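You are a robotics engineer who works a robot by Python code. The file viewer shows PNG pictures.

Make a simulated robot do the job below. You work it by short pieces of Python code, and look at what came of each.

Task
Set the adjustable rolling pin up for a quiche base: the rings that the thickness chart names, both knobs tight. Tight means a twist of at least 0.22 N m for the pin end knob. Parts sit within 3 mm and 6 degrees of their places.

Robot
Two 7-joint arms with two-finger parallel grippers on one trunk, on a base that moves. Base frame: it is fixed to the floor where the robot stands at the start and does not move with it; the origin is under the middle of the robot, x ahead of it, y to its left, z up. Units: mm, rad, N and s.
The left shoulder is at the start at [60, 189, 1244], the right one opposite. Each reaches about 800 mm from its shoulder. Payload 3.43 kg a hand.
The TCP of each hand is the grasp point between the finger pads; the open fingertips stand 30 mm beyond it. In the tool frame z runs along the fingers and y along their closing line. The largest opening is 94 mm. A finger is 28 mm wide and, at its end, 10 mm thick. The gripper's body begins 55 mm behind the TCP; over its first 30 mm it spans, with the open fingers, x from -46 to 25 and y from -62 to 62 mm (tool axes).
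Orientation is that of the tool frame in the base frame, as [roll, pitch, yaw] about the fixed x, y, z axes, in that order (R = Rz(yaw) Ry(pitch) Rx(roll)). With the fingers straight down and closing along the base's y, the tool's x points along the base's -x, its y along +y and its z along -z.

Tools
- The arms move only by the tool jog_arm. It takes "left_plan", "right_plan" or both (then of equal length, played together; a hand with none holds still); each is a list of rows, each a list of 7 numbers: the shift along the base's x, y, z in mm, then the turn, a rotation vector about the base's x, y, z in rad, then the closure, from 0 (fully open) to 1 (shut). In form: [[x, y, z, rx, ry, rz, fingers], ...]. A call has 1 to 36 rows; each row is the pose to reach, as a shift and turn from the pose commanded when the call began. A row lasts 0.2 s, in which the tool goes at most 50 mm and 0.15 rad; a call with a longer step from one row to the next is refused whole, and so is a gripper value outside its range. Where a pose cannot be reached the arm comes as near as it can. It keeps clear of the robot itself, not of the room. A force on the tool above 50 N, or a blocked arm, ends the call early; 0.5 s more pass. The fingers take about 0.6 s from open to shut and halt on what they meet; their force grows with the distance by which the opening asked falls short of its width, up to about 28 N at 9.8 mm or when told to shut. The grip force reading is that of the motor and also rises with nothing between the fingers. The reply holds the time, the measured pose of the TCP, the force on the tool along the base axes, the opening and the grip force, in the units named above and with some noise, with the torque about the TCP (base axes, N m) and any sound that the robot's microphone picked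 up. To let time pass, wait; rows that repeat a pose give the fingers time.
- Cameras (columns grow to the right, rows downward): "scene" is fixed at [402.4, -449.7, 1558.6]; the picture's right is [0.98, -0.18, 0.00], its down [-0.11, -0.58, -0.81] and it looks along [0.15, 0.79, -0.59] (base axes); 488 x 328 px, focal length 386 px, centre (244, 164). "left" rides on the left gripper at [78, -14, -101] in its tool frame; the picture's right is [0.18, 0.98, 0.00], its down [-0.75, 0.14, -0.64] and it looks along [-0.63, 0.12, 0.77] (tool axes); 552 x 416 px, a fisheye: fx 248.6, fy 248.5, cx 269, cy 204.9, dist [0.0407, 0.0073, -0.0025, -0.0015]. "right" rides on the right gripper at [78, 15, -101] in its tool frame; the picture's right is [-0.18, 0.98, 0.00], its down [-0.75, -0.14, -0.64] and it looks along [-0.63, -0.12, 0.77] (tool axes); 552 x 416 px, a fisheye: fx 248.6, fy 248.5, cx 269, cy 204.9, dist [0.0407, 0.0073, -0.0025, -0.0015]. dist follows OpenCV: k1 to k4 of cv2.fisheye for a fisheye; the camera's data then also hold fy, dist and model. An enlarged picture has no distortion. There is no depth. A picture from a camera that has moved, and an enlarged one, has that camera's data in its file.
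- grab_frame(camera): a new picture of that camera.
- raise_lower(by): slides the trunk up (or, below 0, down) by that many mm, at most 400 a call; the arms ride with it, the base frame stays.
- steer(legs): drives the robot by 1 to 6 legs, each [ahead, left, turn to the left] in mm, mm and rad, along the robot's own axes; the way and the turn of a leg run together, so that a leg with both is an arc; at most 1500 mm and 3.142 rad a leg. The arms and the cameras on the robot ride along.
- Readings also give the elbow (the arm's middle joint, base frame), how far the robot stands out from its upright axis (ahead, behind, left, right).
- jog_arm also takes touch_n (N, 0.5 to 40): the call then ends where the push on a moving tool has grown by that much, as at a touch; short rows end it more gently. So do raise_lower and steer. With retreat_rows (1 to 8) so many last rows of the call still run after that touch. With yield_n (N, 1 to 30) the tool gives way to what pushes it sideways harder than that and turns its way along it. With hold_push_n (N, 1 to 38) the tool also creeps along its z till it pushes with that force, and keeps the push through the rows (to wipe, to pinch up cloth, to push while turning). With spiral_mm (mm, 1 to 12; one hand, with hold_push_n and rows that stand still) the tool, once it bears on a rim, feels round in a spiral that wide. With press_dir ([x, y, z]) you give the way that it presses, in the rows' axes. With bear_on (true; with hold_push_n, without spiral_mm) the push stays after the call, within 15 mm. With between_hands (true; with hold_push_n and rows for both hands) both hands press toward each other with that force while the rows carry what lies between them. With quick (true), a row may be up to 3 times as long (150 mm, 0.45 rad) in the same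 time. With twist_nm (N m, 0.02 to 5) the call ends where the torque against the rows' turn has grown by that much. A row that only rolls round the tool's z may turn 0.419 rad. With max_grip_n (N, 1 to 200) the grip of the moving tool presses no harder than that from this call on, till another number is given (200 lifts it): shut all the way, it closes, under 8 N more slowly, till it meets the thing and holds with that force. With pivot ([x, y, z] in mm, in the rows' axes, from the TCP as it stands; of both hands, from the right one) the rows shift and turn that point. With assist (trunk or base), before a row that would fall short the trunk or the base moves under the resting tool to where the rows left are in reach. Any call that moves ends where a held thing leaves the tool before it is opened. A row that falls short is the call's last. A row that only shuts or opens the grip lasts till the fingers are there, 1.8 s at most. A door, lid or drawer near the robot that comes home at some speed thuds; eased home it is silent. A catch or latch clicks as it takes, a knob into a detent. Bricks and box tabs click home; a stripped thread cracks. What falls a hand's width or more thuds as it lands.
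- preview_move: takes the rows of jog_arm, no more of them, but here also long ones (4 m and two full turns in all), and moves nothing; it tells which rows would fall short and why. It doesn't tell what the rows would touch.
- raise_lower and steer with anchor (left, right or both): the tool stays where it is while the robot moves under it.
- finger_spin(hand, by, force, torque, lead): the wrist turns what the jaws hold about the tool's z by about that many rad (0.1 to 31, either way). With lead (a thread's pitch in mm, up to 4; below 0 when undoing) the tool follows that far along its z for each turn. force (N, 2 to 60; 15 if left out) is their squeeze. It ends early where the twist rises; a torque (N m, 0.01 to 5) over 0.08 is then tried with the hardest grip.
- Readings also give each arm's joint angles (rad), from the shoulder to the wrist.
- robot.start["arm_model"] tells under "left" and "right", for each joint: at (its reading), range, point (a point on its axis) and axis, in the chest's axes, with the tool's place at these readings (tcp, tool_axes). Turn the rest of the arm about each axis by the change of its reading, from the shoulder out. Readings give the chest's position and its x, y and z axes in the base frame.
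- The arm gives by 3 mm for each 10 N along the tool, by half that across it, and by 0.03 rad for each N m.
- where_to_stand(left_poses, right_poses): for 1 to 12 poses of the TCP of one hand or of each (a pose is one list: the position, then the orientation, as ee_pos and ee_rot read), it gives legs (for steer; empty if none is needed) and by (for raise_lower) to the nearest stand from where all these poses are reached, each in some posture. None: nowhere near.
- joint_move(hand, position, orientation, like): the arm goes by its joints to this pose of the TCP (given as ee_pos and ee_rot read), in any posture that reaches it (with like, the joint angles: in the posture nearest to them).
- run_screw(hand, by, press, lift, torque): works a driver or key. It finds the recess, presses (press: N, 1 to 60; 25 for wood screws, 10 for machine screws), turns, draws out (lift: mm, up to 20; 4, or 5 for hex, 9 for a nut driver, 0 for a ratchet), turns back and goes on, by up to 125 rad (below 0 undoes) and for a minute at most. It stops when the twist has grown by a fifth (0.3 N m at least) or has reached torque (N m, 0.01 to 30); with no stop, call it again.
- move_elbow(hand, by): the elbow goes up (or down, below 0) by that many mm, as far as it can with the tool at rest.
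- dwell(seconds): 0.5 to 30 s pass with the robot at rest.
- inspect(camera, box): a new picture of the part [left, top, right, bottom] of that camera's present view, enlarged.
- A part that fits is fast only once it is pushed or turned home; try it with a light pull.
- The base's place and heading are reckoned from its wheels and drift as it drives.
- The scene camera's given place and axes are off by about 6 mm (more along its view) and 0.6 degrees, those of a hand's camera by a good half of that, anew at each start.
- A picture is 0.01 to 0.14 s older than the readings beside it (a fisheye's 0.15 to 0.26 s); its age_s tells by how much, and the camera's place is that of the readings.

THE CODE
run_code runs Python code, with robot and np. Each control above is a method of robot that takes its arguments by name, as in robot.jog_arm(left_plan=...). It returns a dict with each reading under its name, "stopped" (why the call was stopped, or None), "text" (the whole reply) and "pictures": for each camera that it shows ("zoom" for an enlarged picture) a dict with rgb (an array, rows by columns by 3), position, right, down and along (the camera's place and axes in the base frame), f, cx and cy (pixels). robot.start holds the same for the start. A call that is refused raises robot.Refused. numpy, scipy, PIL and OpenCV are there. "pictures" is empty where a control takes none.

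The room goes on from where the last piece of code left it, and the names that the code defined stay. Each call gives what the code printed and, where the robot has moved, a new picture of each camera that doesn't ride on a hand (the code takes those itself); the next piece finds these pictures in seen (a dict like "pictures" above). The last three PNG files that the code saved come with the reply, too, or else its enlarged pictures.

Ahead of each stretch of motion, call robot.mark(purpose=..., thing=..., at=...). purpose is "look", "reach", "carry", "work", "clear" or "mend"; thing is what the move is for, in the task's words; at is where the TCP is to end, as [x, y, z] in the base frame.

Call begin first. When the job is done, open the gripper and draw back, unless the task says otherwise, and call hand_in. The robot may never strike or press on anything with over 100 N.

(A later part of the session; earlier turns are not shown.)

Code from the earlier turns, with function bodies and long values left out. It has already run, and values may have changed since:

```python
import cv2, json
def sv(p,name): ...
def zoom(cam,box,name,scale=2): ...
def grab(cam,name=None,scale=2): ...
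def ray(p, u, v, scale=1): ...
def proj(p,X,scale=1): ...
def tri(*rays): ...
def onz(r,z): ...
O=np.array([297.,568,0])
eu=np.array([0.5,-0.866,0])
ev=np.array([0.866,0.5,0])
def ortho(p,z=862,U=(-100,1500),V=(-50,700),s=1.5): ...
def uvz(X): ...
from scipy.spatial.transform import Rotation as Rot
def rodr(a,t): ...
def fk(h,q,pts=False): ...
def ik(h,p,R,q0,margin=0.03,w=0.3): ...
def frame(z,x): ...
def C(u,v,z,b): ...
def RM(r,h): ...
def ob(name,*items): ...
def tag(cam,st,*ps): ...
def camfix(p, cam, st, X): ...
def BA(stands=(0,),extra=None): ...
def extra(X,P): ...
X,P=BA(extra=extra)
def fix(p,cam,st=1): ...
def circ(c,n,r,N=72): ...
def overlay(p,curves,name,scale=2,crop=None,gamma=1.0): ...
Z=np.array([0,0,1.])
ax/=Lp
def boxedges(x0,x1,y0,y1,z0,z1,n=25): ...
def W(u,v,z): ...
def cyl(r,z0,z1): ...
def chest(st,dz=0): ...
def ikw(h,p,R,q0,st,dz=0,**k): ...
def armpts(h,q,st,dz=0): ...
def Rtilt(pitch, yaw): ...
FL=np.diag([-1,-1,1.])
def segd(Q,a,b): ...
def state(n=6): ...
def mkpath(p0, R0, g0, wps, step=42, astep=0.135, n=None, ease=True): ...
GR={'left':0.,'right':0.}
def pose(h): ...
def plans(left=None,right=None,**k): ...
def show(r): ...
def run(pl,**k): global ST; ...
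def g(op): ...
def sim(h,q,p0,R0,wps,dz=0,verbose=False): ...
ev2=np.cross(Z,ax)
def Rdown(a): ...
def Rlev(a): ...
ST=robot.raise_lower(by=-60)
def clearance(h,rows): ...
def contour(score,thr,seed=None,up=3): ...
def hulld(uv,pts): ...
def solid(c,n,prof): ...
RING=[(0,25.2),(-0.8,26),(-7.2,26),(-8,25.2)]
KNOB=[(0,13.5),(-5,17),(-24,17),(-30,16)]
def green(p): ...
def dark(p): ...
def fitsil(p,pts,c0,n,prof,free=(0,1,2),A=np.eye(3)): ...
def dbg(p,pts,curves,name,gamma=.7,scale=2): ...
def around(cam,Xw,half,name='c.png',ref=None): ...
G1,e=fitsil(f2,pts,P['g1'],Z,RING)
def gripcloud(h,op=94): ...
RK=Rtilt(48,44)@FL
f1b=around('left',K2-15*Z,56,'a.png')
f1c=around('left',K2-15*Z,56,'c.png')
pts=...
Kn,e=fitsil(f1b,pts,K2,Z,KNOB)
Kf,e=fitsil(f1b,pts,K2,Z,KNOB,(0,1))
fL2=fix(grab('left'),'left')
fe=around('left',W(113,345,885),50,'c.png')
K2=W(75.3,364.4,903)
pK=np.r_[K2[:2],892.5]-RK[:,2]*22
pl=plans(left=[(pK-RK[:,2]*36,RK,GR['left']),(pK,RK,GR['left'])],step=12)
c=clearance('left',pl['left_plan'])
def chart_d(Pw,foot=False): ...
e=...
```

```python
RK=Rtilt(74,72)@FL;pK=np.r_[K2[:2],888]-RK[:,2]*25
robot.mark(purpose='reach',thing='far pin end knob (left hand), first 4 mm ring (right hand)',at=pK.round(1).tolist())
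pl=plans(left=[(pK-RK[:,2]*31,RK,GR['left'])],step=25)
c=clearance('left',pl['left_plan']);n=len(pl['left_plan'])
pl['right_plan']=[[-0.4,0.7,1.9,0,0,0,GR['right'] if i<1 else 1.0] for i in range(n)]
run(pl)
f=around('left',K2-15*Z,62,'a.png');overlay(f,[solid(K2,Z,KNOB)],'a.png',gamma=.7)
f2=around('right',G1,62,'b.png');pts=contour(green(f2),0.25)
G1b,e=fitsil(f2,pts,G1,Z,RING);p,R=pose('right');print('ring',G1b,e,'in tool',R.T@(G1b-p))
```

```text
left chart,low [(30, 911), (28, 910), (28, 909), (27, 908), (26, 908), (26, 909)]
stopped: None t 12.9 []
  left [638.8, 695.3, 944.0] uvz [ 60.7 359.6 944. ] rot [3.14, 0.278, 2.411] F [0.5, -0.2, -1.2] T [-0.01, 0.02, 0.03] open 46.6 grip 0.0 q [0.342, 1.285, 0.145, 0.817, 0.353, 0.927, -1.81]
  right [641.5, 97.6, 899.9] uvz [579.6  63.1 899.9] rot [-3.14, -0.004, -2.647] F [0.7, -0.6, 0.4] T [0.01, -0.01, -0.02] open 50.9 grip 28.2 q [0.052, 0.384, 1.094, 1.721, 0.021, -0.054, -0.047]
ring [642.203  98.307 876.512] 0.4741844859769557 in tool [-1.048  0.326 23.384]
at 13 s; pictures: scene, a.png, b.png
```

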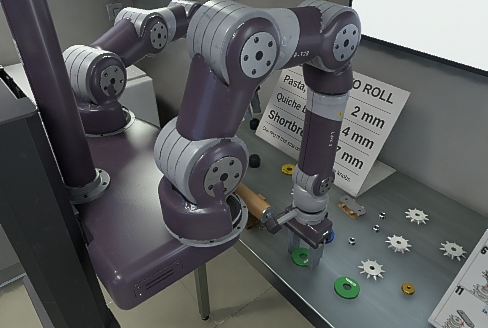

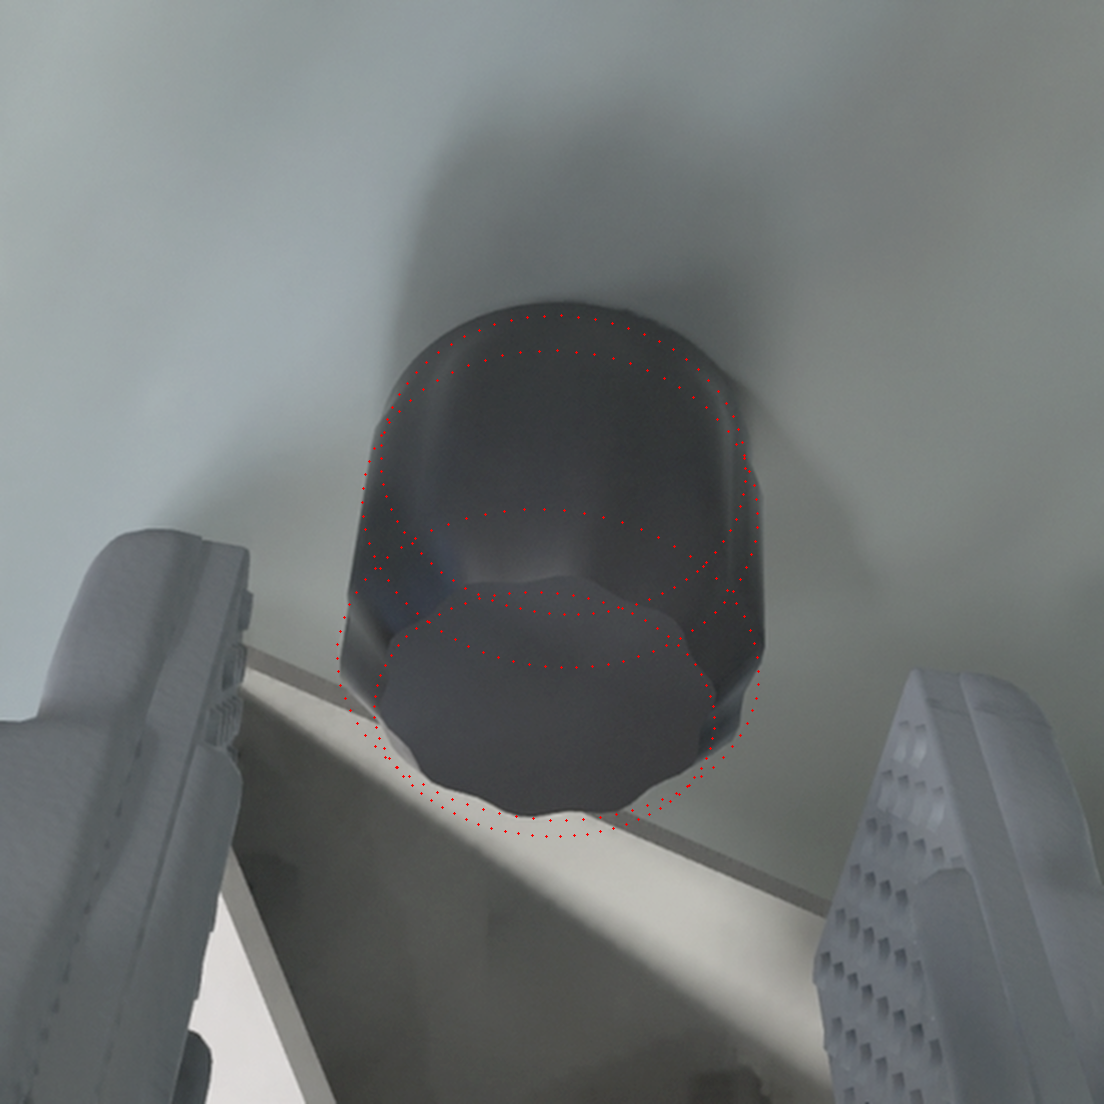

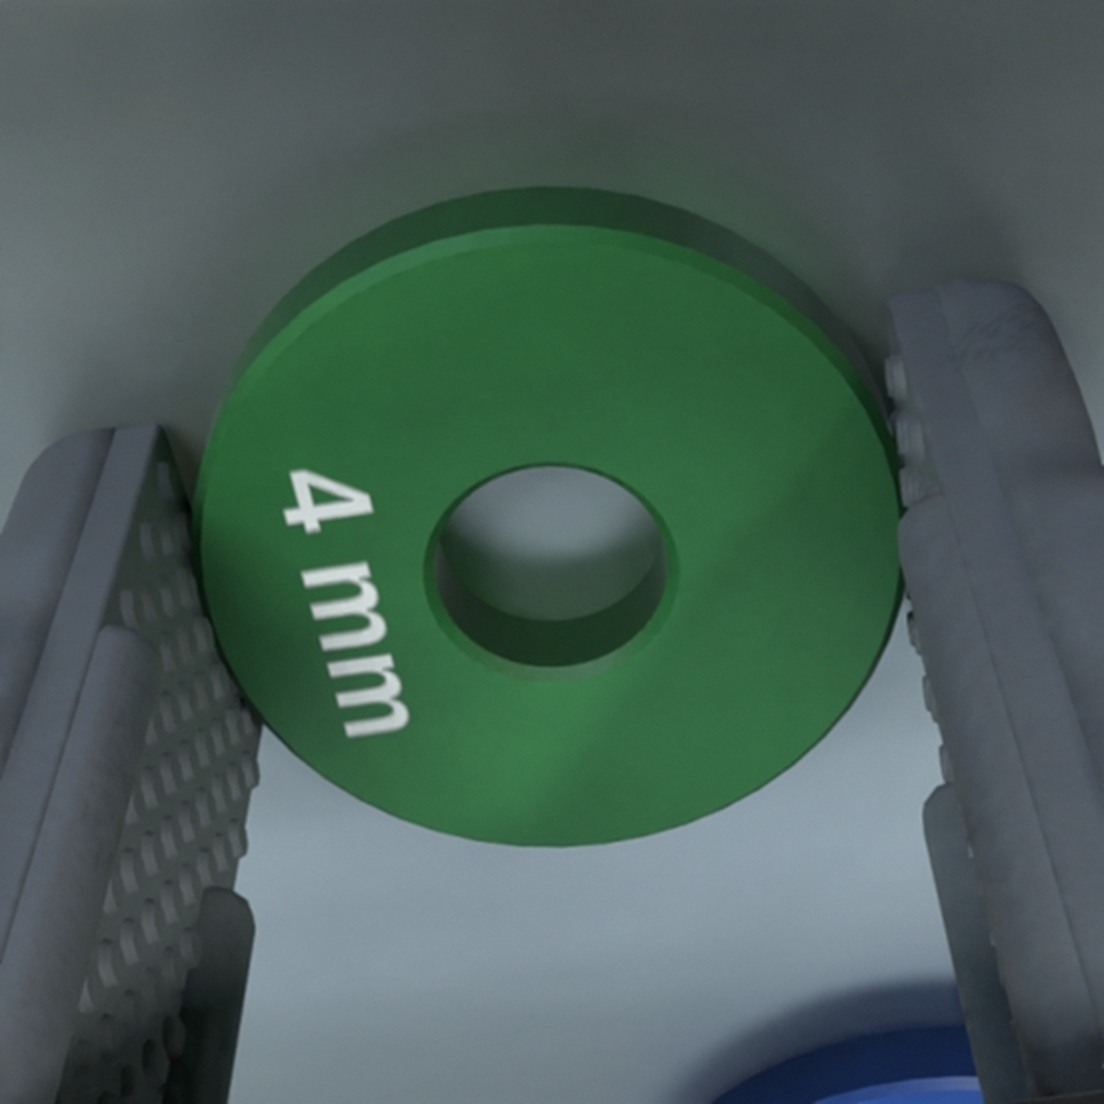

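```python
pK=np.r_[K2[:2],888]-RK[:,2]*25-1.2*eu
robot.mark(purpose='reach',thing='far pin end knob',at=pK.round(1).tolist())
pl=plans(left=[(pK,RK,GR['left'])],step=14);clearance('left',pl['left_plan'])
pl['left_plan'].append(pl['left_plan'][-1][:6]+[1.0])
run(pl);pK=pose('left')[0]
RS=Rtilt(74,88)@FL; offK=RK.T@(K2-1.2*eu-pK)
K2n=W(340,195,901.5);pS=K2n-RS@offK
pl=plans(left=[(pK+22*Z-12*ev-6*eu,RK,1),(pK+50*Z-85*ev+25*eu,RK,1),(pS+48*Z-40*eu+10*ev,RS,1),(pS+7*Z,RS,1)],step=36)
c=clearance('left',pl['left_plan']);print(robot.preview_move(**pl)['text'])
grab('left','a.png')
```

```text
left chart,low [(23, 905), (19, 894), (14, 884), (12, 879)]
stopped: None t 14.8 []
  left [645.3, 690.8, 911.7] uvz [ 67.8 363.  911.7] rot [-3.139, 0.28, 2.402] F [-0.3, 0.1, 0.1] T [0.0, 0.0, 0.02] open 32.8 grip 27.8 q [0.328, 1.388, 0.127, 0.74, 0.354, 0.922, -1.806]
  right [641.6, 97.7, 899.9] uvz [579.6  63.3 899.9] rot [-3.14, -0.004, -2.647] F [0.6, -0.9, 0.0] T [-0.01, -0.01, 0.0] open 50.9 grip 27.9 q [0.051, 0.384, 1.093, 1.721, 0.024, -0.054, -0.049]
left chart,low [(23, 896), (34, 914), (55, 926), (72, 928), (84, 928), (96, 928), (107, 928), (116, 927), (125, 926), (131, 924), (124, 898), (118, 884)]
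every row is in reach
at 15 s; pictures: scene, a.png
```

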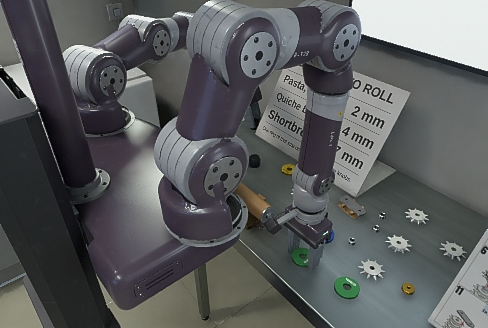

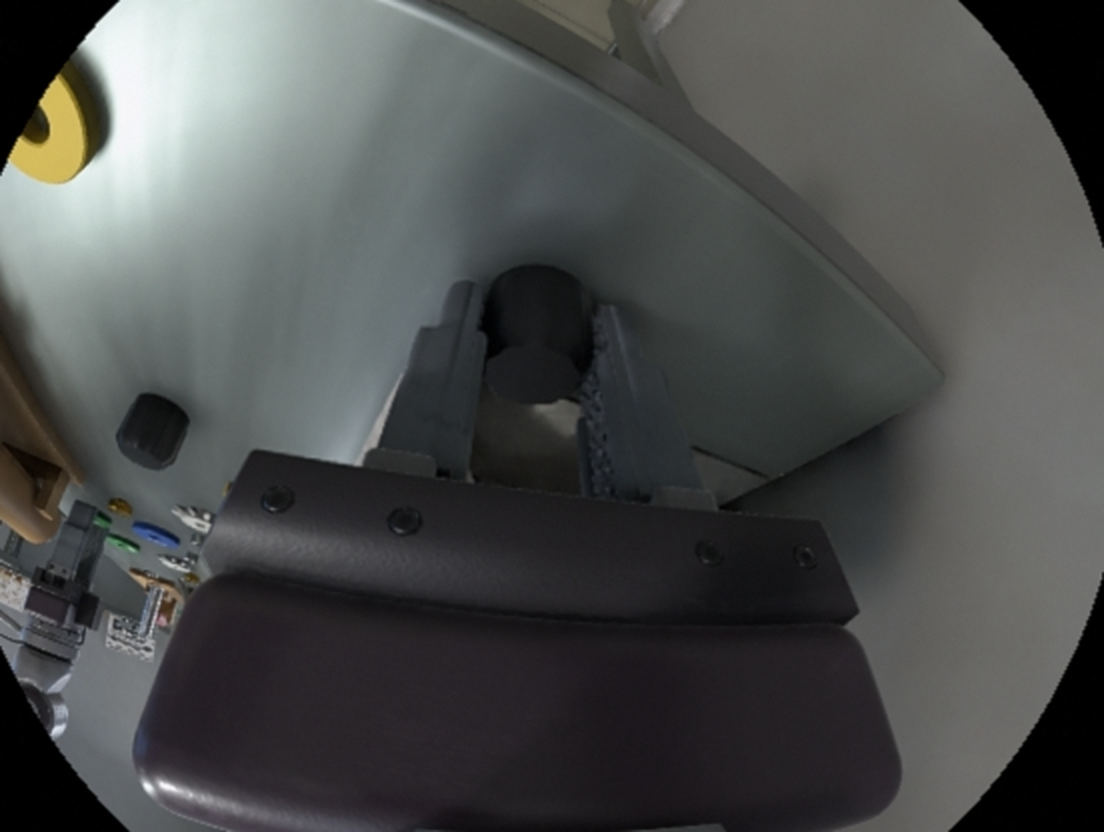

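```python
robot.mark(purpose='carry',thing='far pin end knob, into reach of the right hand',at=pS.round(1).tolist())
r=run(pl)
if not r['stopped']:
    r=run({'left_plan':[[0,0,-d,0,0,0,1] for d in (3,5,7,9,11,13)]},touch_n=2.5)
    f=around('scene',K2n,27,'a.png')
```

```text
stopped: None t 18.4 []
  left [631.7, 377.8, 915.6] uvz [332.1 194.8 915.6] rot [-3.141, 0.28, 2.131] F [0.8, -0.6, -0.4] T [0.01, 0.01, 0.04] open 32.8 grip 28.0 q [-0.229, 0.689, 0.74, 1.408, 0.892, 0.347, -2.152]
  right [642.1, 98.3, 899.9] uvz [579.3  64.  899.9] rot [-3.14, -0.004, -2.647] F [-0.2, -0.4, -1.4] T [0.0, -0.02, 0.01] open 50.9 grip 28.3 q [0.051, 0.386, 1.093, 1.719, 0.024, -0.052, -0.049]
stopped: stopped in row 4 (left hand): the force on the tool changed by as much as was asked; the commanded pose now lies on the row's line, as far along as the tool got t 19.8 []
  left [632.7, 378.3, 910.8] uvz [332.1 195.9 910.8] rot [-3.141, 0.28, 2.131] F [0.4, 0.5, -0.6] T [0.01, 0.02, 0.01] open 32.8 grip 28.4 q [-0.227, 0.703, 0.747, 1.391, 0.897, 0.346, -2.159]
  right [642.4, 98.4, 899.8] uvz [579.4  64.3 899.8] rot [-3.14, -0.004, -2.647] F [-0.6, 0.0, 0.3] T [-0.03, 0.03, 0.01] open 50.9 grip 28.2 q [0.051, 0.386, 1.093, 1.719, 0.024, -0.052, -0.049]
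at 20 s; pictures: scene, a.png
```

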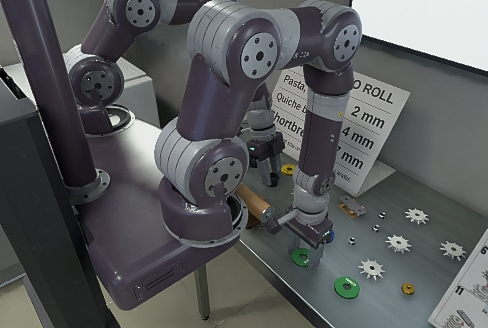

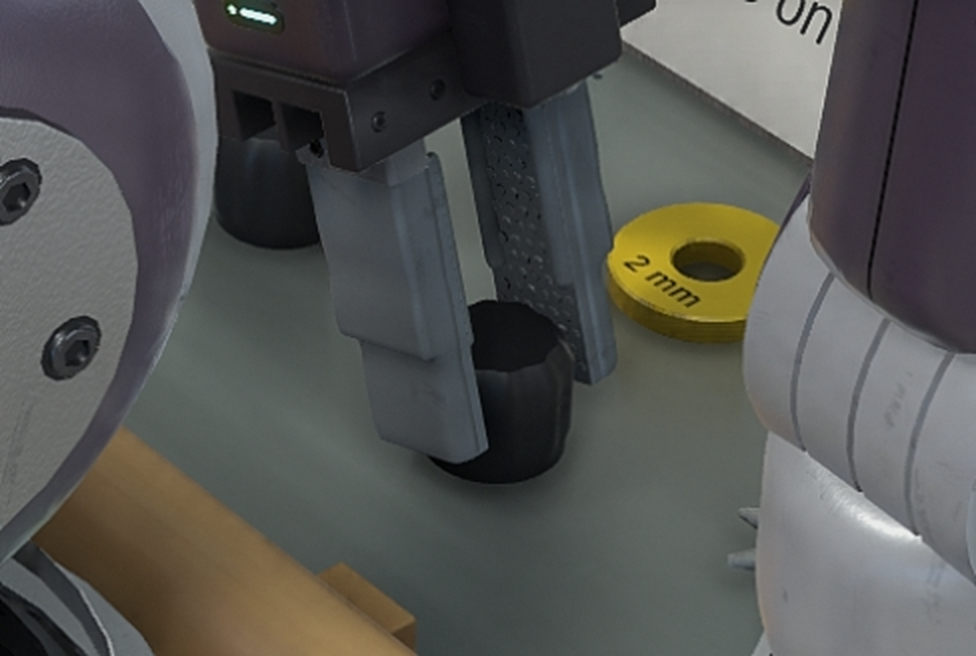

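```python
p,R=pose('left');K2n=p+R@offK
Pin0=(P['tipL']+P['tipR'])/2+3.5*Z
robot.mark(purpose='clear',thing='far pin end knob',at=(p+70*Z).round(1).tolist())
run({'left_plan':[[0,0,0,0,0,0,g(64)]]})
robot.mark(purpose='reach',thing='rolling pin',at=(Pin0-3*Z).round(1).tolist())
RH=Rdown(-90)
pl=plans(left=[(p+68*Z-10*eu-12*ev,R,g(64)),(np.r_[Pin0[:2],990],RH,g(64))],step=36)
print(robot.preview_move(**pl)['text'])
run(pl)
fL=fix(grab('left'),'left')
def pinmodel(c,a): return np.concatenate([circ(c+a*s,a,22,36) for s in (-150,-100,-50,0,50,100,150)]+[circ(c-a*167,a,3,12),circ(c+a*167,a,3,12)])
overlay(fL,[pinmodel(Pin0,ax)],'a.png',gamma=.8)
fp=around('left',Pin0-60*ax,100,'b.png')
```

```text
stopped: None t 20.4 []
  left [632.6, 378.5, 911.0] uvz [331.9 195.9 911. ] rot [-3.14, 0.278, 2.131] F [-0.1, -0.2, 0.1] T [-0.04, 0.0, -0.03] open 63.6 grip 0.1 q [-0.227, 0.703, 0.745, 1.393, 0.894, 0.347, -2.155]
  right [642.2, 98.3, 899.9] uvz [579.4  64.1 899.9] rot [-3.14, -0.004, -2.647] F [0.4, -1.3, 0.7] T [0.02, -0.01, 0.0] open 50.9 grip 27.8 q [0.051, 0.386, 1.093, 1.719, 0.024, -0.052, -0.049]
every row is in reach
stopped: None t 22.6 []
  left [516.0, 329.2, 989.0] uvz [316.3  70.3 989. ] rot [3.134, 0.0, 2.067] F [0.2, 0.6, 0.2] T [-0.01, 0.01, 0.0] open 63.6 grip 0.0 q [-0.473, 0.483, 0.424, 2.161, -0.061, 0.066, -1.058]
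  right [642.1, 98.1, 899.9] uvz [579.5  63.9 899.9] rot [-3.142, -0.004, -2.647] F [0.6, -0.4, 0.3] T [0.03, 0.0, -0.01] open 50.9 grip 28.3 q [0.051, 0.387, 1.091, 1.717, 0.024, -0.052, -0.051]
at 23 s; pictures: scene, a.png, b.png
```

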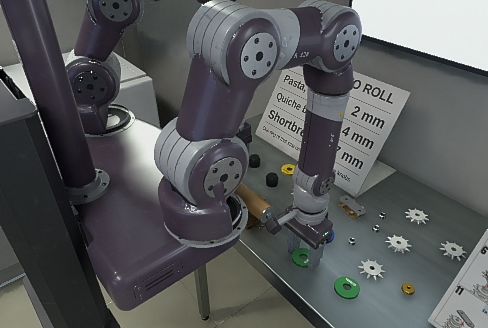

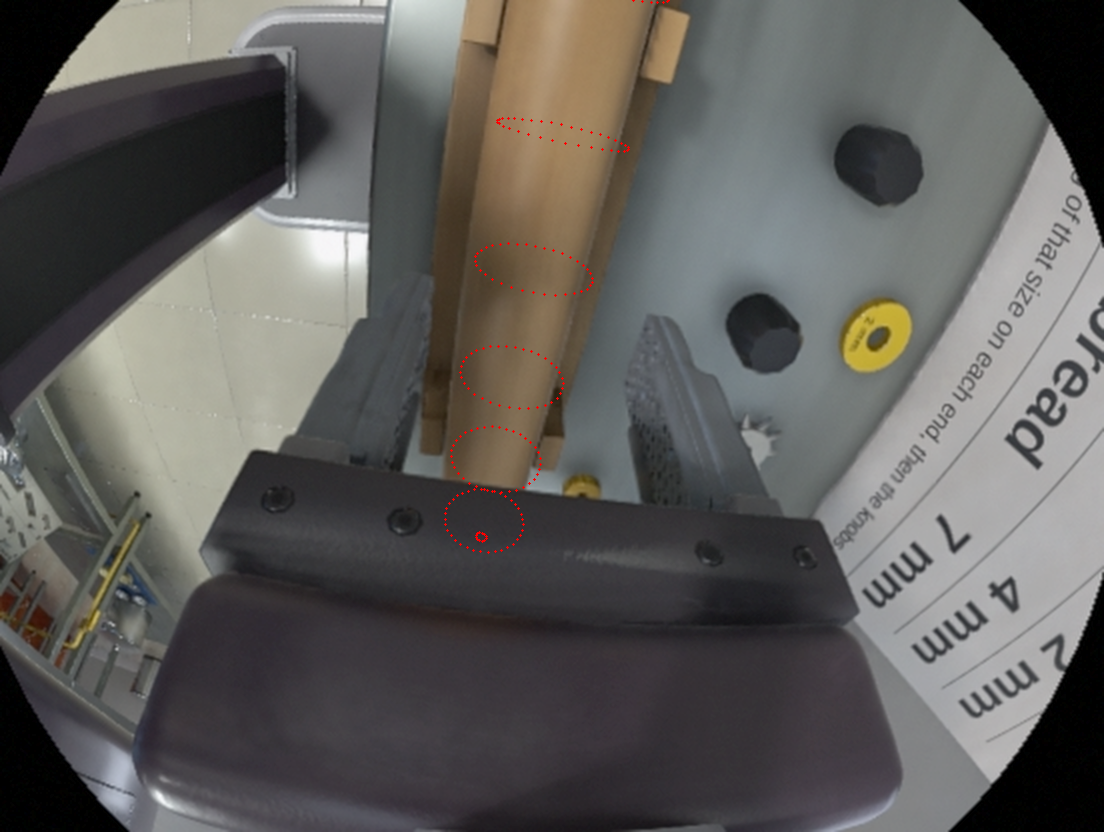

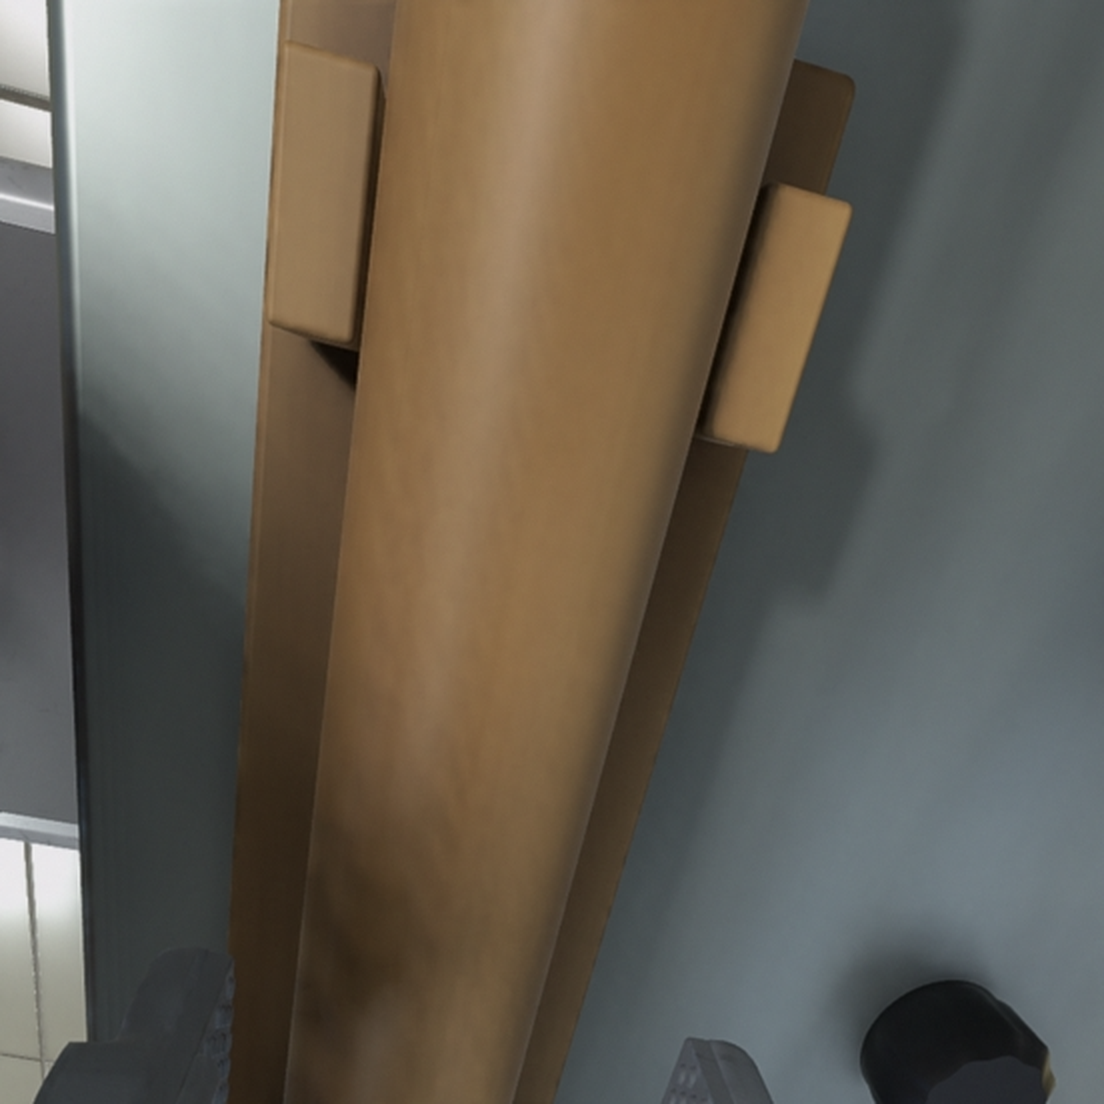

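```python
def cylfit(p,l1,l2,r=22,scale=2):
    ns=[]
    mid=ray(p,*np.mean(l1+l2,0),scale)[1]
    for l in (l1,l2):
        D=np.array([ray(p,*q,scale)[1] for q in l]);n=np.linalg.svd(D)[2][-1];ns.append(n*np.sign(n@mid))
    a=np.cross(*ns);a/=np.linalg.norm(a)
    c=p['position']+np.linalg.solve(np.array([ns[0],ns[1],a]),[r,r,0]);return c,a
c,a=cylfit(fp,[(397,0),(285,1104)],[(808,0),(514,1104)]);a*=np.sign(a@ax)
cm=c+a*((Pin0-c)@a);print(cm,uvz(cm),a,ax)
for k,px in dict(pL1=(268,325),pL2=(285,41),pL3=(378,66),pL4=(352,346),pLb3=(852,204),pLb4=(777,454)).items():
    print(k,uvz(onz(ray(fp,*px,2),cm[2]+2)).round(1),uvz(P[k]).round(1))
fk1=around('left',P['knob1']-10*Z,42,'a.png');fk2=around('left',K2n-15*Z,42,'b.png')
print(ST['robot x, y, heading'],ST['chest position'],ST['chest axes'])
```

```text
[512.126 330.842 917.962] [312.941  67.72  917.962] [ 0.478 -0.879  0.007] [ 0.475 -0.88  -0.   ]
pL1 [238.  36. 920.] [234.   38.9 918.5]
pL2 [214.3  36.7 920. ] [210.7  39.6 918. ]
pL3 [214.4  47.  920. ] [211.2  49.8 918.3]
pL4 [238.3  46.5 920. ] [234.2  49.1 918.7]
pLb3 [215.9 103.6 920. ] [212.7 106.7 918.3]
pLb4 [239.8 103.3 920. ] [236.  106.2 918.2]
[283.0, 124.1, 0.52] [281.1, 122.7, 1250.2] [[0.8682, 0.4961, -0.0012], [-0.4961, 0.8682, 0.0005], [0.0013, 0.0001, 1.0]]
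at 23 s; pictures: a.png, b.png
```

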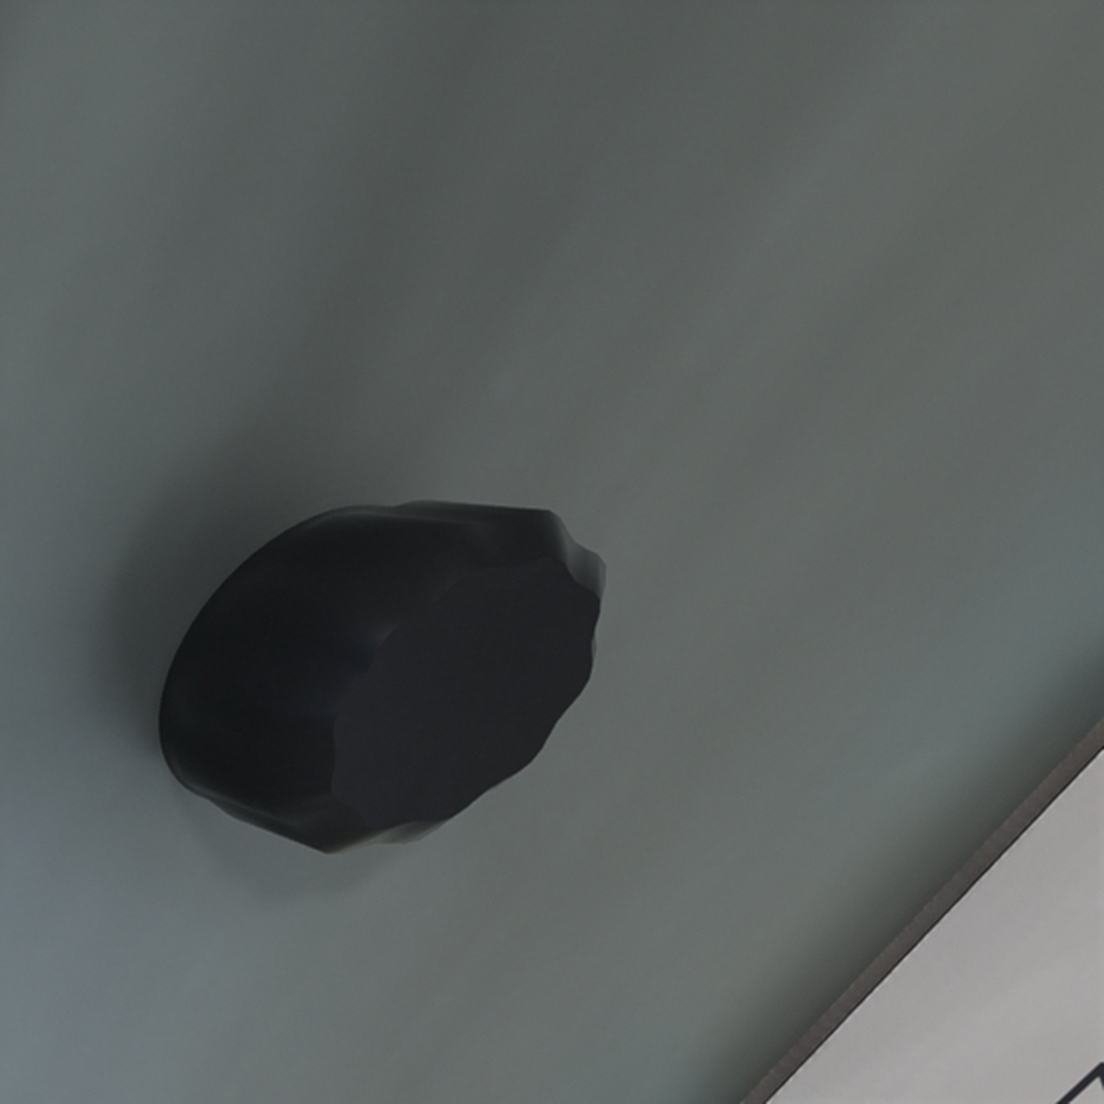

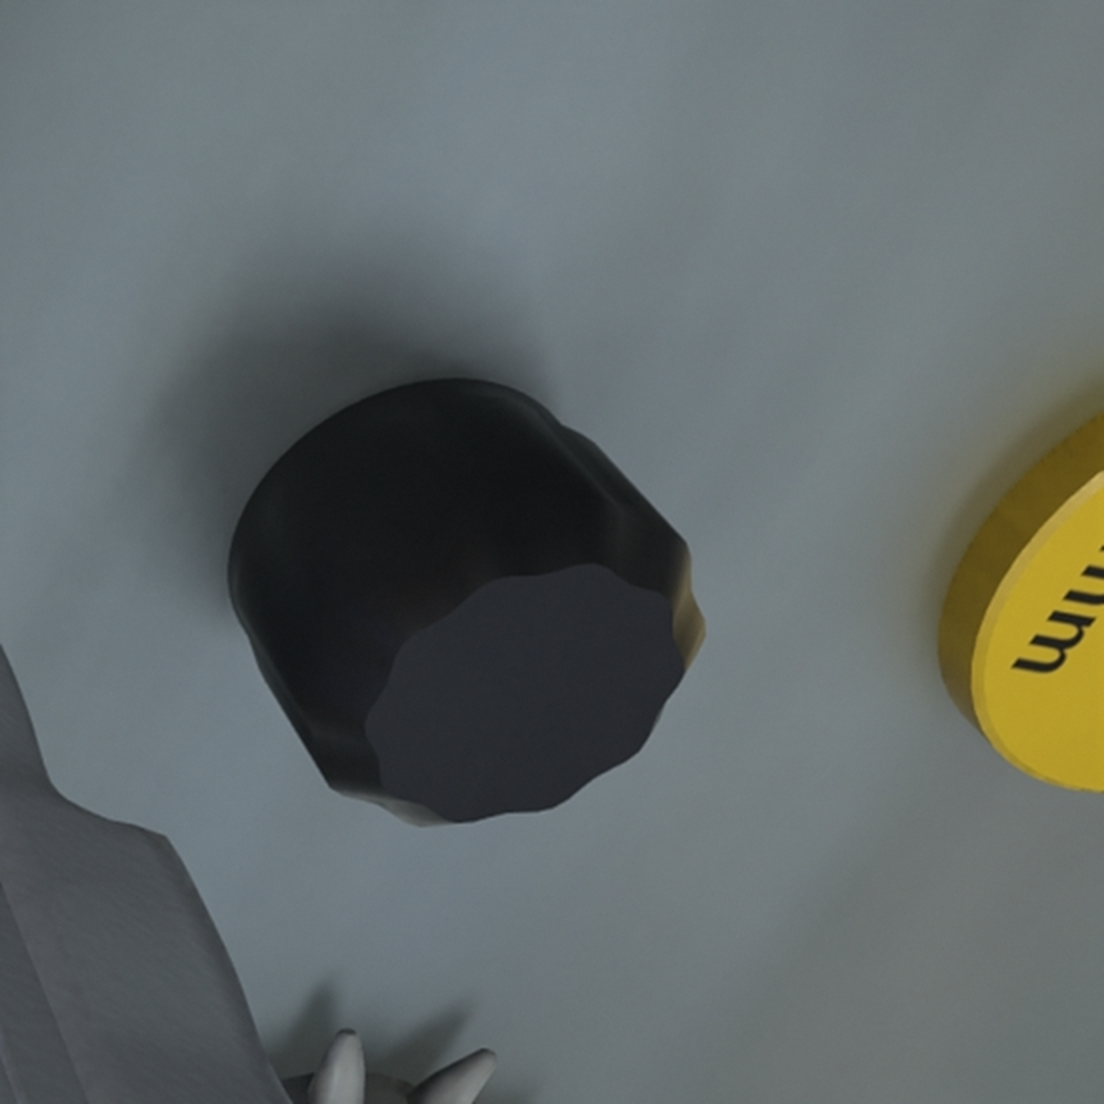

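```python
K1=onz(ray(fk1,467,692,2),900);K2n=onz(ray(fk2,526,693,2),900);print(uvz(K1),uvz(P['knob1']),uvz(K2n))
Pin0=cm+3.5*ax;Pin0[2]=918.7
pl=plans(left=[(Pin0-2.5*Z,RH,GR['left'])],step=28)
pl['left_plan'].append(pl['left_plan'][-1][:6]+[1.0])
run(pl);pGrab,RGrab=pose('left')
grab('left','a.png')
```

```text
[241.737 218.437 900.   ] [239.315 221.746 896.699] [341.571 194.948 900.   ]
stopped: None t 24.6 []
  left [512.6, 328.8, 917.4] uvz [314.9  67.1 917.4] rot [-3.137, 0.0, 2.066] F [-0.1, 0.9, 0.3] T [0.17, 0.08, -0.06] open 48.3 grip 28.0 q [-0.471, 0.651, 0.597, 1.963, -0.016, -0.066, -1.107]
  right [642.3, 98.1, 899.9] uvz [579.6  64.1 899.9] rot [-3.142, -0.004, -2.647] F [-0.4, 0.4, 0.4] T [-0.01, 0.03, 0.0] open 50.9 grip 28.0 q [0.051, 0.386, 1.091, 1.719, 0.024, -0.052, -0.051]
at 25 s; pictures: scene, a.png
```

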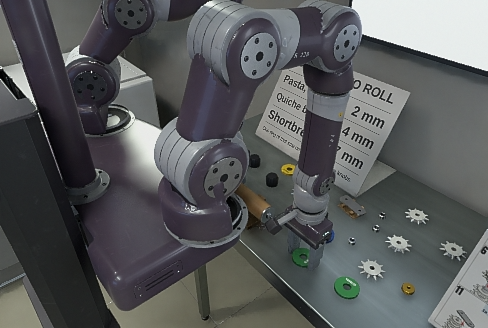

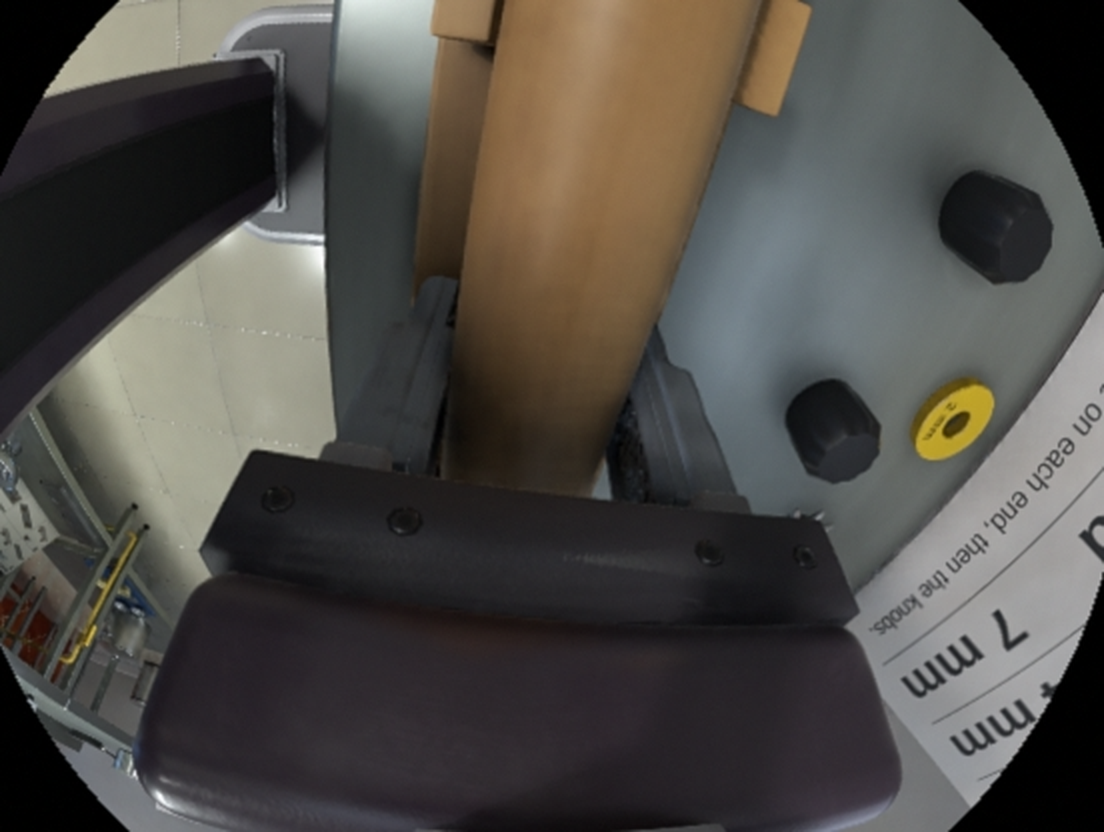

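```python
Pc=Pin0-115*ax;Pc[2]=1015
robot.mark(purpose='carry',thing='rolling pin (left hand), first 4 mm ring (right hand)',at=Pc.round(1).tolist())
r=run({'left_plan':[[0,0,d,0,0,0,1] for d in (4,9)]},touch_n=10)
pr,Rr=pose('right')
def tilt(R,fwd,left): return Rot.from_rotvec(np.radians(fwd)*ax+np.radians(left)*ev2).as_matrix()@R
print(uvz(O+tilt(Rr,15,10)[:,2]))
wr=[(pr+18*Z,Rr,1),(pr+55*Z+20*ev-20*eu,tilt(Rr,14,14),1),(Pc+ax*268,Rlev(-90),1)]
q=sim('right',np.array(ST['right_joint angles']),pr,Rr,wr)
p,R=pose('left')
pl=plans(left=[(p+35*Z,RH,1),(Pc-1.3*Z,RH,1)],right=wr)
print(len(pl['left_plan']),robot.preview_move(**pl)['text'])
```

```text
stopped: None t 25.5 []
  left [514.2, 329.6, 926.3] uvz [315.1  68.9 926.3] rot [-3.137, -0.002, 2.066] F [0.1, -0.7, -3.5] T [-0.06, -0.02, 0.03] open 48.3 grip 28.0 q [-0.471, 0.62, 0.586, 1.984, -0.014, -0.047, -1.108]
  right [642.3, 98.1, 899.9] uvz [579.6  64.1 899.9] rot [-3.142, -0.004, -2.647] F [0.3, 0.0, -0.1] T [0.01, 0.01, 0.0] open 50.9 grip 27.5 q [0.051, 0.386, 1.093, 1.719, 0.024, -0.052, -0.049]
[-0.165  0.258 -0.952]
right end q [ 0.42  1.17  0.35  1.92 -1.95 -1.45  1.29] worst 1.3 jump 0.21
14 every row is in reach
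at 26 s; pictures: scene
```

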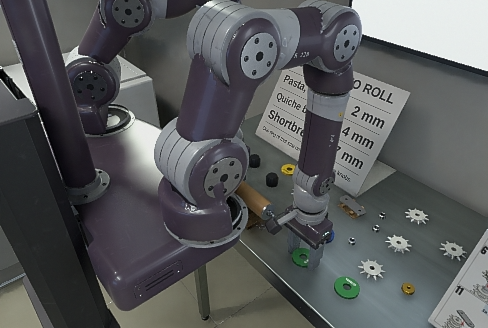

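```python
run(pl)
fR=fix(grab('right'),'right');overlay(fR,[pinmodel(Pc,ax)],'a.png',gamma=.8)
fz=around('right',Pc+ax*175,65,'b.png')
```

```text
stopped: None t 29.5 []
  left [457.3, 427.6, 1014.7] uvz [ 201.7   68.6 1014.7] rot [3.14, 0.005, 2.065] F [-0.6, -0.2, -3.4] T [0.01, -0.02, 0.0] open 48.3 grip 28.0 q [-0.044, 0.195, 0.67, 2.152, 0.038, 0.12, -1.59]
  right [585.6, 192.9, 1015.6] uvz [ 469.1   62.4 1015.6] rot [1.573, -0.002, -2.65] F [0.0, -0.4, -0.3] T [-0.02, -0.03, 0.04] open 50.9 grip 27.8 q [0.429, 1.196, 0.312, 1.955, -1.953, -1.443, 1.274]
at 29 s; pictures: scene, a.png, b.png
```

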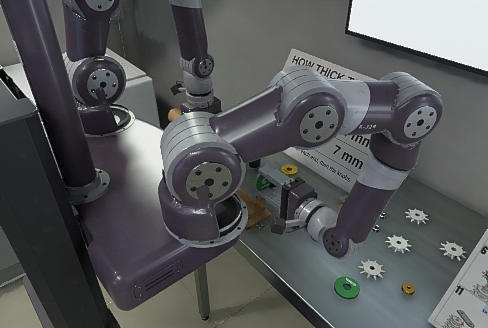

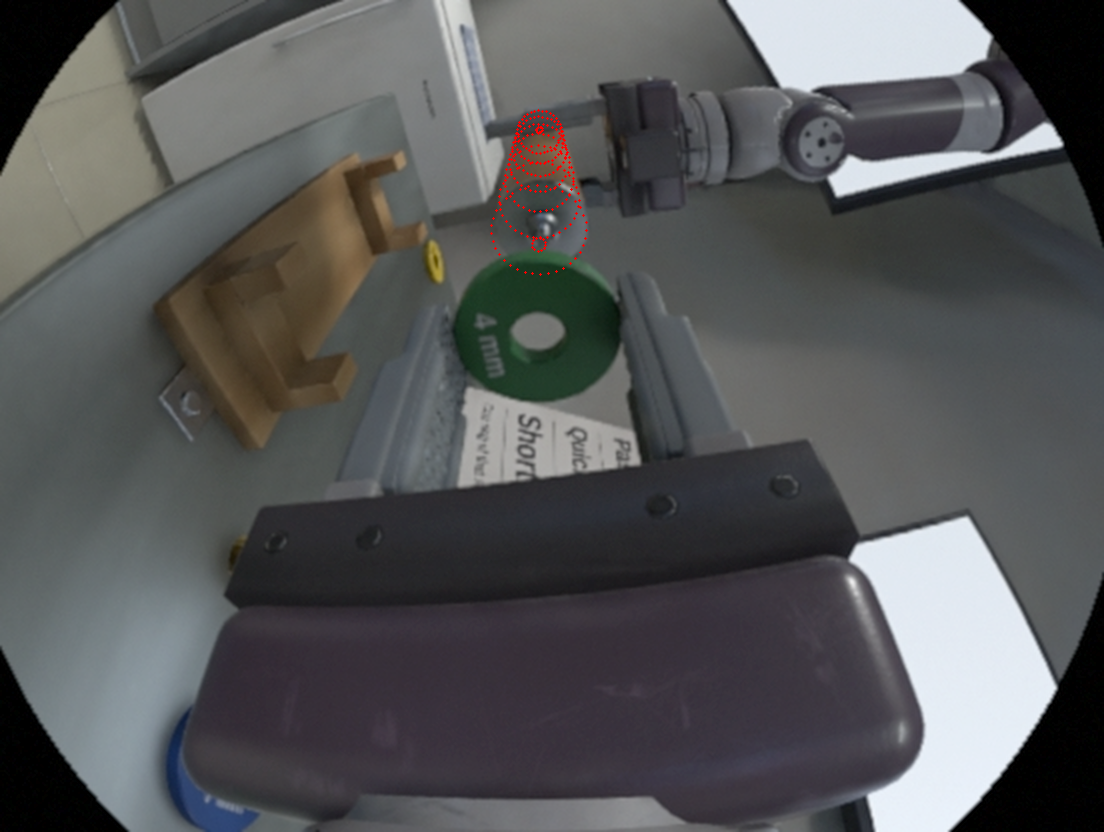

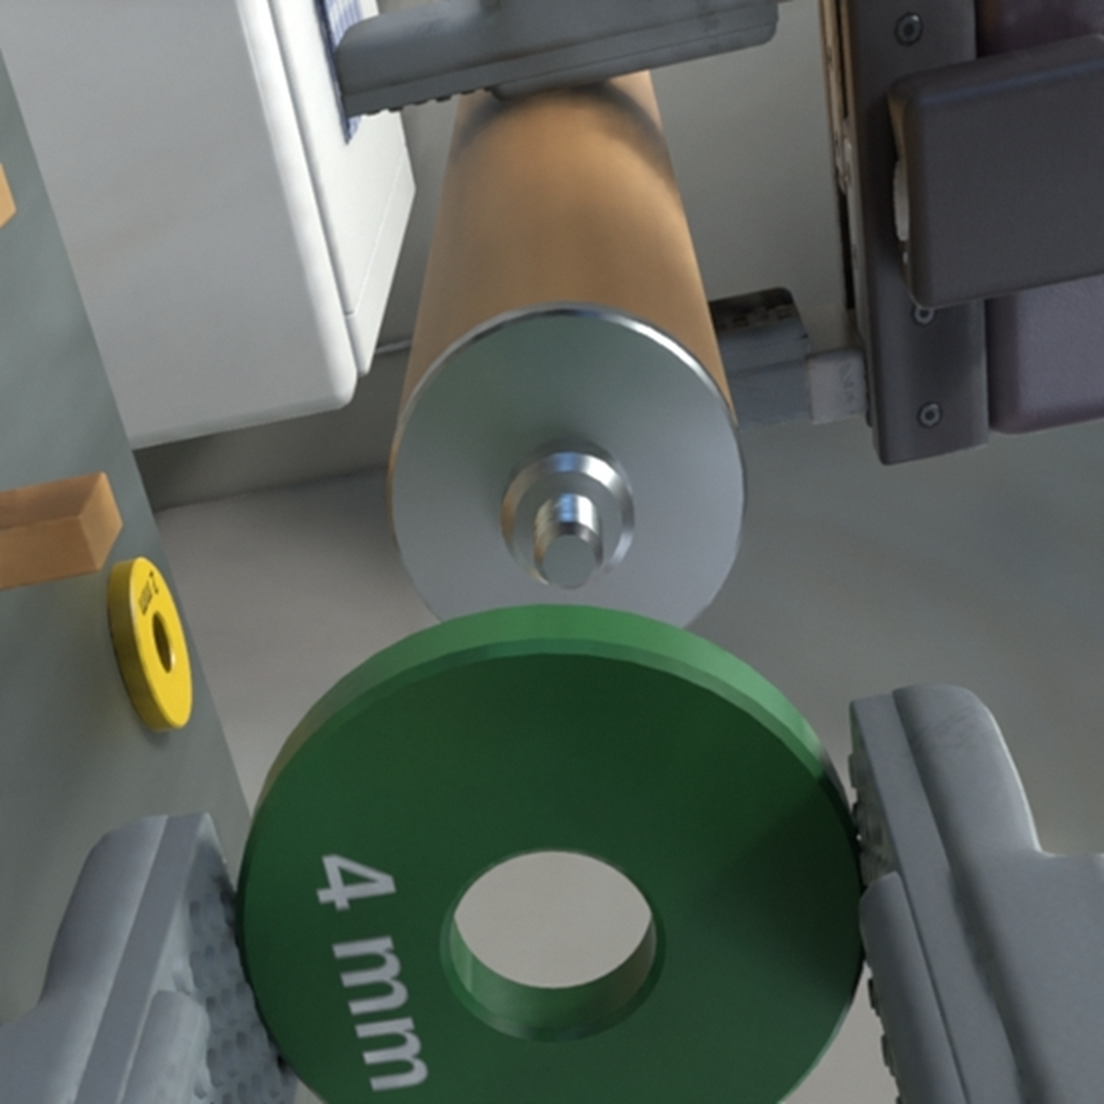

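```python
def totool(p,h):
    t,R=pose(h);q=dict(p);q['position']=R.T@(p['position']-t)
    for k in ('right','down','along'): q[k]=R.T@p[k]
    return q
tz=totool(fz,'right');print(tz['position'],tz['along'],tz['right'])
raw=totool(grab('right'),'right');print(raw['position'],raw['along'],raw['right'])
def sample(img,uv):
    return cv2.remap(img.astype(np.float32),uv[...,0].astype(np.float32),uv[...,1].astype(np.float32),cv2.INTER_CUBIC,borderMode=cv2.BORDER_REPLICATE)
def snap(p,uv,nrm,w=3):
    s=np.arange(-w,w+.01,.1);img=cv2.GaussianBlur(p['rgb'].astype(np.float32),(0,0),.7)
    V=sample(img,uv[:,None,:]+s[None,:,None]*nrm[:,None,:]);D=np.linalg.norm(V[:,6:]-V[:,:-6],axis=-1)
    i=D.argmax(1);return uv+s[i+3][:,None]*nrm,D.max(1)
def snapline(p,a,b,w=3,n=30):
    a=np.array(a)/2-.25;b=np.array(b)/2-.25;d=(b-a)/np.linalg.norm(b-a)
    uv,_=snap(p,a+np.linspace(0,1,n)[:,None]*(b-a),np.tile([-d[1],d[0]],(n,1)),w)
    vx,vy,x,y=cv2.fitLine(uv.astype(np.float32),cv2.DIST_L1,0,.01,.001).ravel()
    return [(x-60*vx,y-60*vy),(x+60*vx,y+60*vy)]
l1=snapline(tz,(458,105),(401,400));l2=snapline(tz,(651,80),(728,380))
c,a=cylfit(tz,l1,l2,scale=1);a*=np.sign(a[2]);print('axis',a,'at z=100',c+a*(100-c[2])/a[2])
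print('tip',tri(ray(tz,568,561,2),(c,a)))
o,d=ray(tz,568,561,2);print('tip at z=100',o+d*(100-o[2])/d[2])
pl_,Rl=pose('left');pr,Rr=pose('right');print('left hand says axis',Rr.T@Rl[:,0],'tip',Rr.T@(pl_+Rl@np.array([-169,0,-1.3])-pr))
fr=totool(around('right',pr+Rr@np.array([0,0,26]),55,'c.png'),'right');pts=contour(green(fr),0.25)
rg,e=fitsil(fr,pts,np.array([0,0,23.]),-Z,RING);print('ring',rg,e)
def endmodel(T,a): return [circ(T,a,2.9,24),circ(T+a*1.2,a,4,24),circ(T+a*10.5,a,6.3,36),circ(T+a*12.2,a,8,36),circ(T+a*17.7,a,21.3),circ(T+a*21.7,a,22)]
T=tri(ray(tz,568,561,2),(c,a))[0]
fz2=totool(around('right',pr+Rr@(T+a*15),36,'a.png'),'right')
overlay(fz2,endmodel(T,a),'a.png')
dbg(fr,pts,[solid(rg,-Z,RING),circ(rg+Z,Z,8.3),circ(rg+7*Z,Z,8.3)],'b.png')
```

```text
[  77.491   14.368 -104.305] [-0.634 -0.12   0.764] [-0.186  0.983  0.   ]
[  76.184   14.925 -101.162] [-0.631 -0.118  0.767] [-0.184  0.983 -0.   ]
axis [-0.001 -0.003  1.   ] at z=100 [  0.362   1.636 100.   ]
tip (array([  0.365,   1.597, 102.743]), [0.0, 0.0])
tip at z=100 [  1.391   1.736 100.   ]
left hand says axis [ 0.003 -0.003  1.   ] tip [ 1.885  1.458 98.475]
ring [-2.042 -0.717 25.15 ] 0.4251489411432914
at 29 s; pictures: c.png, a.png, b.png
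```

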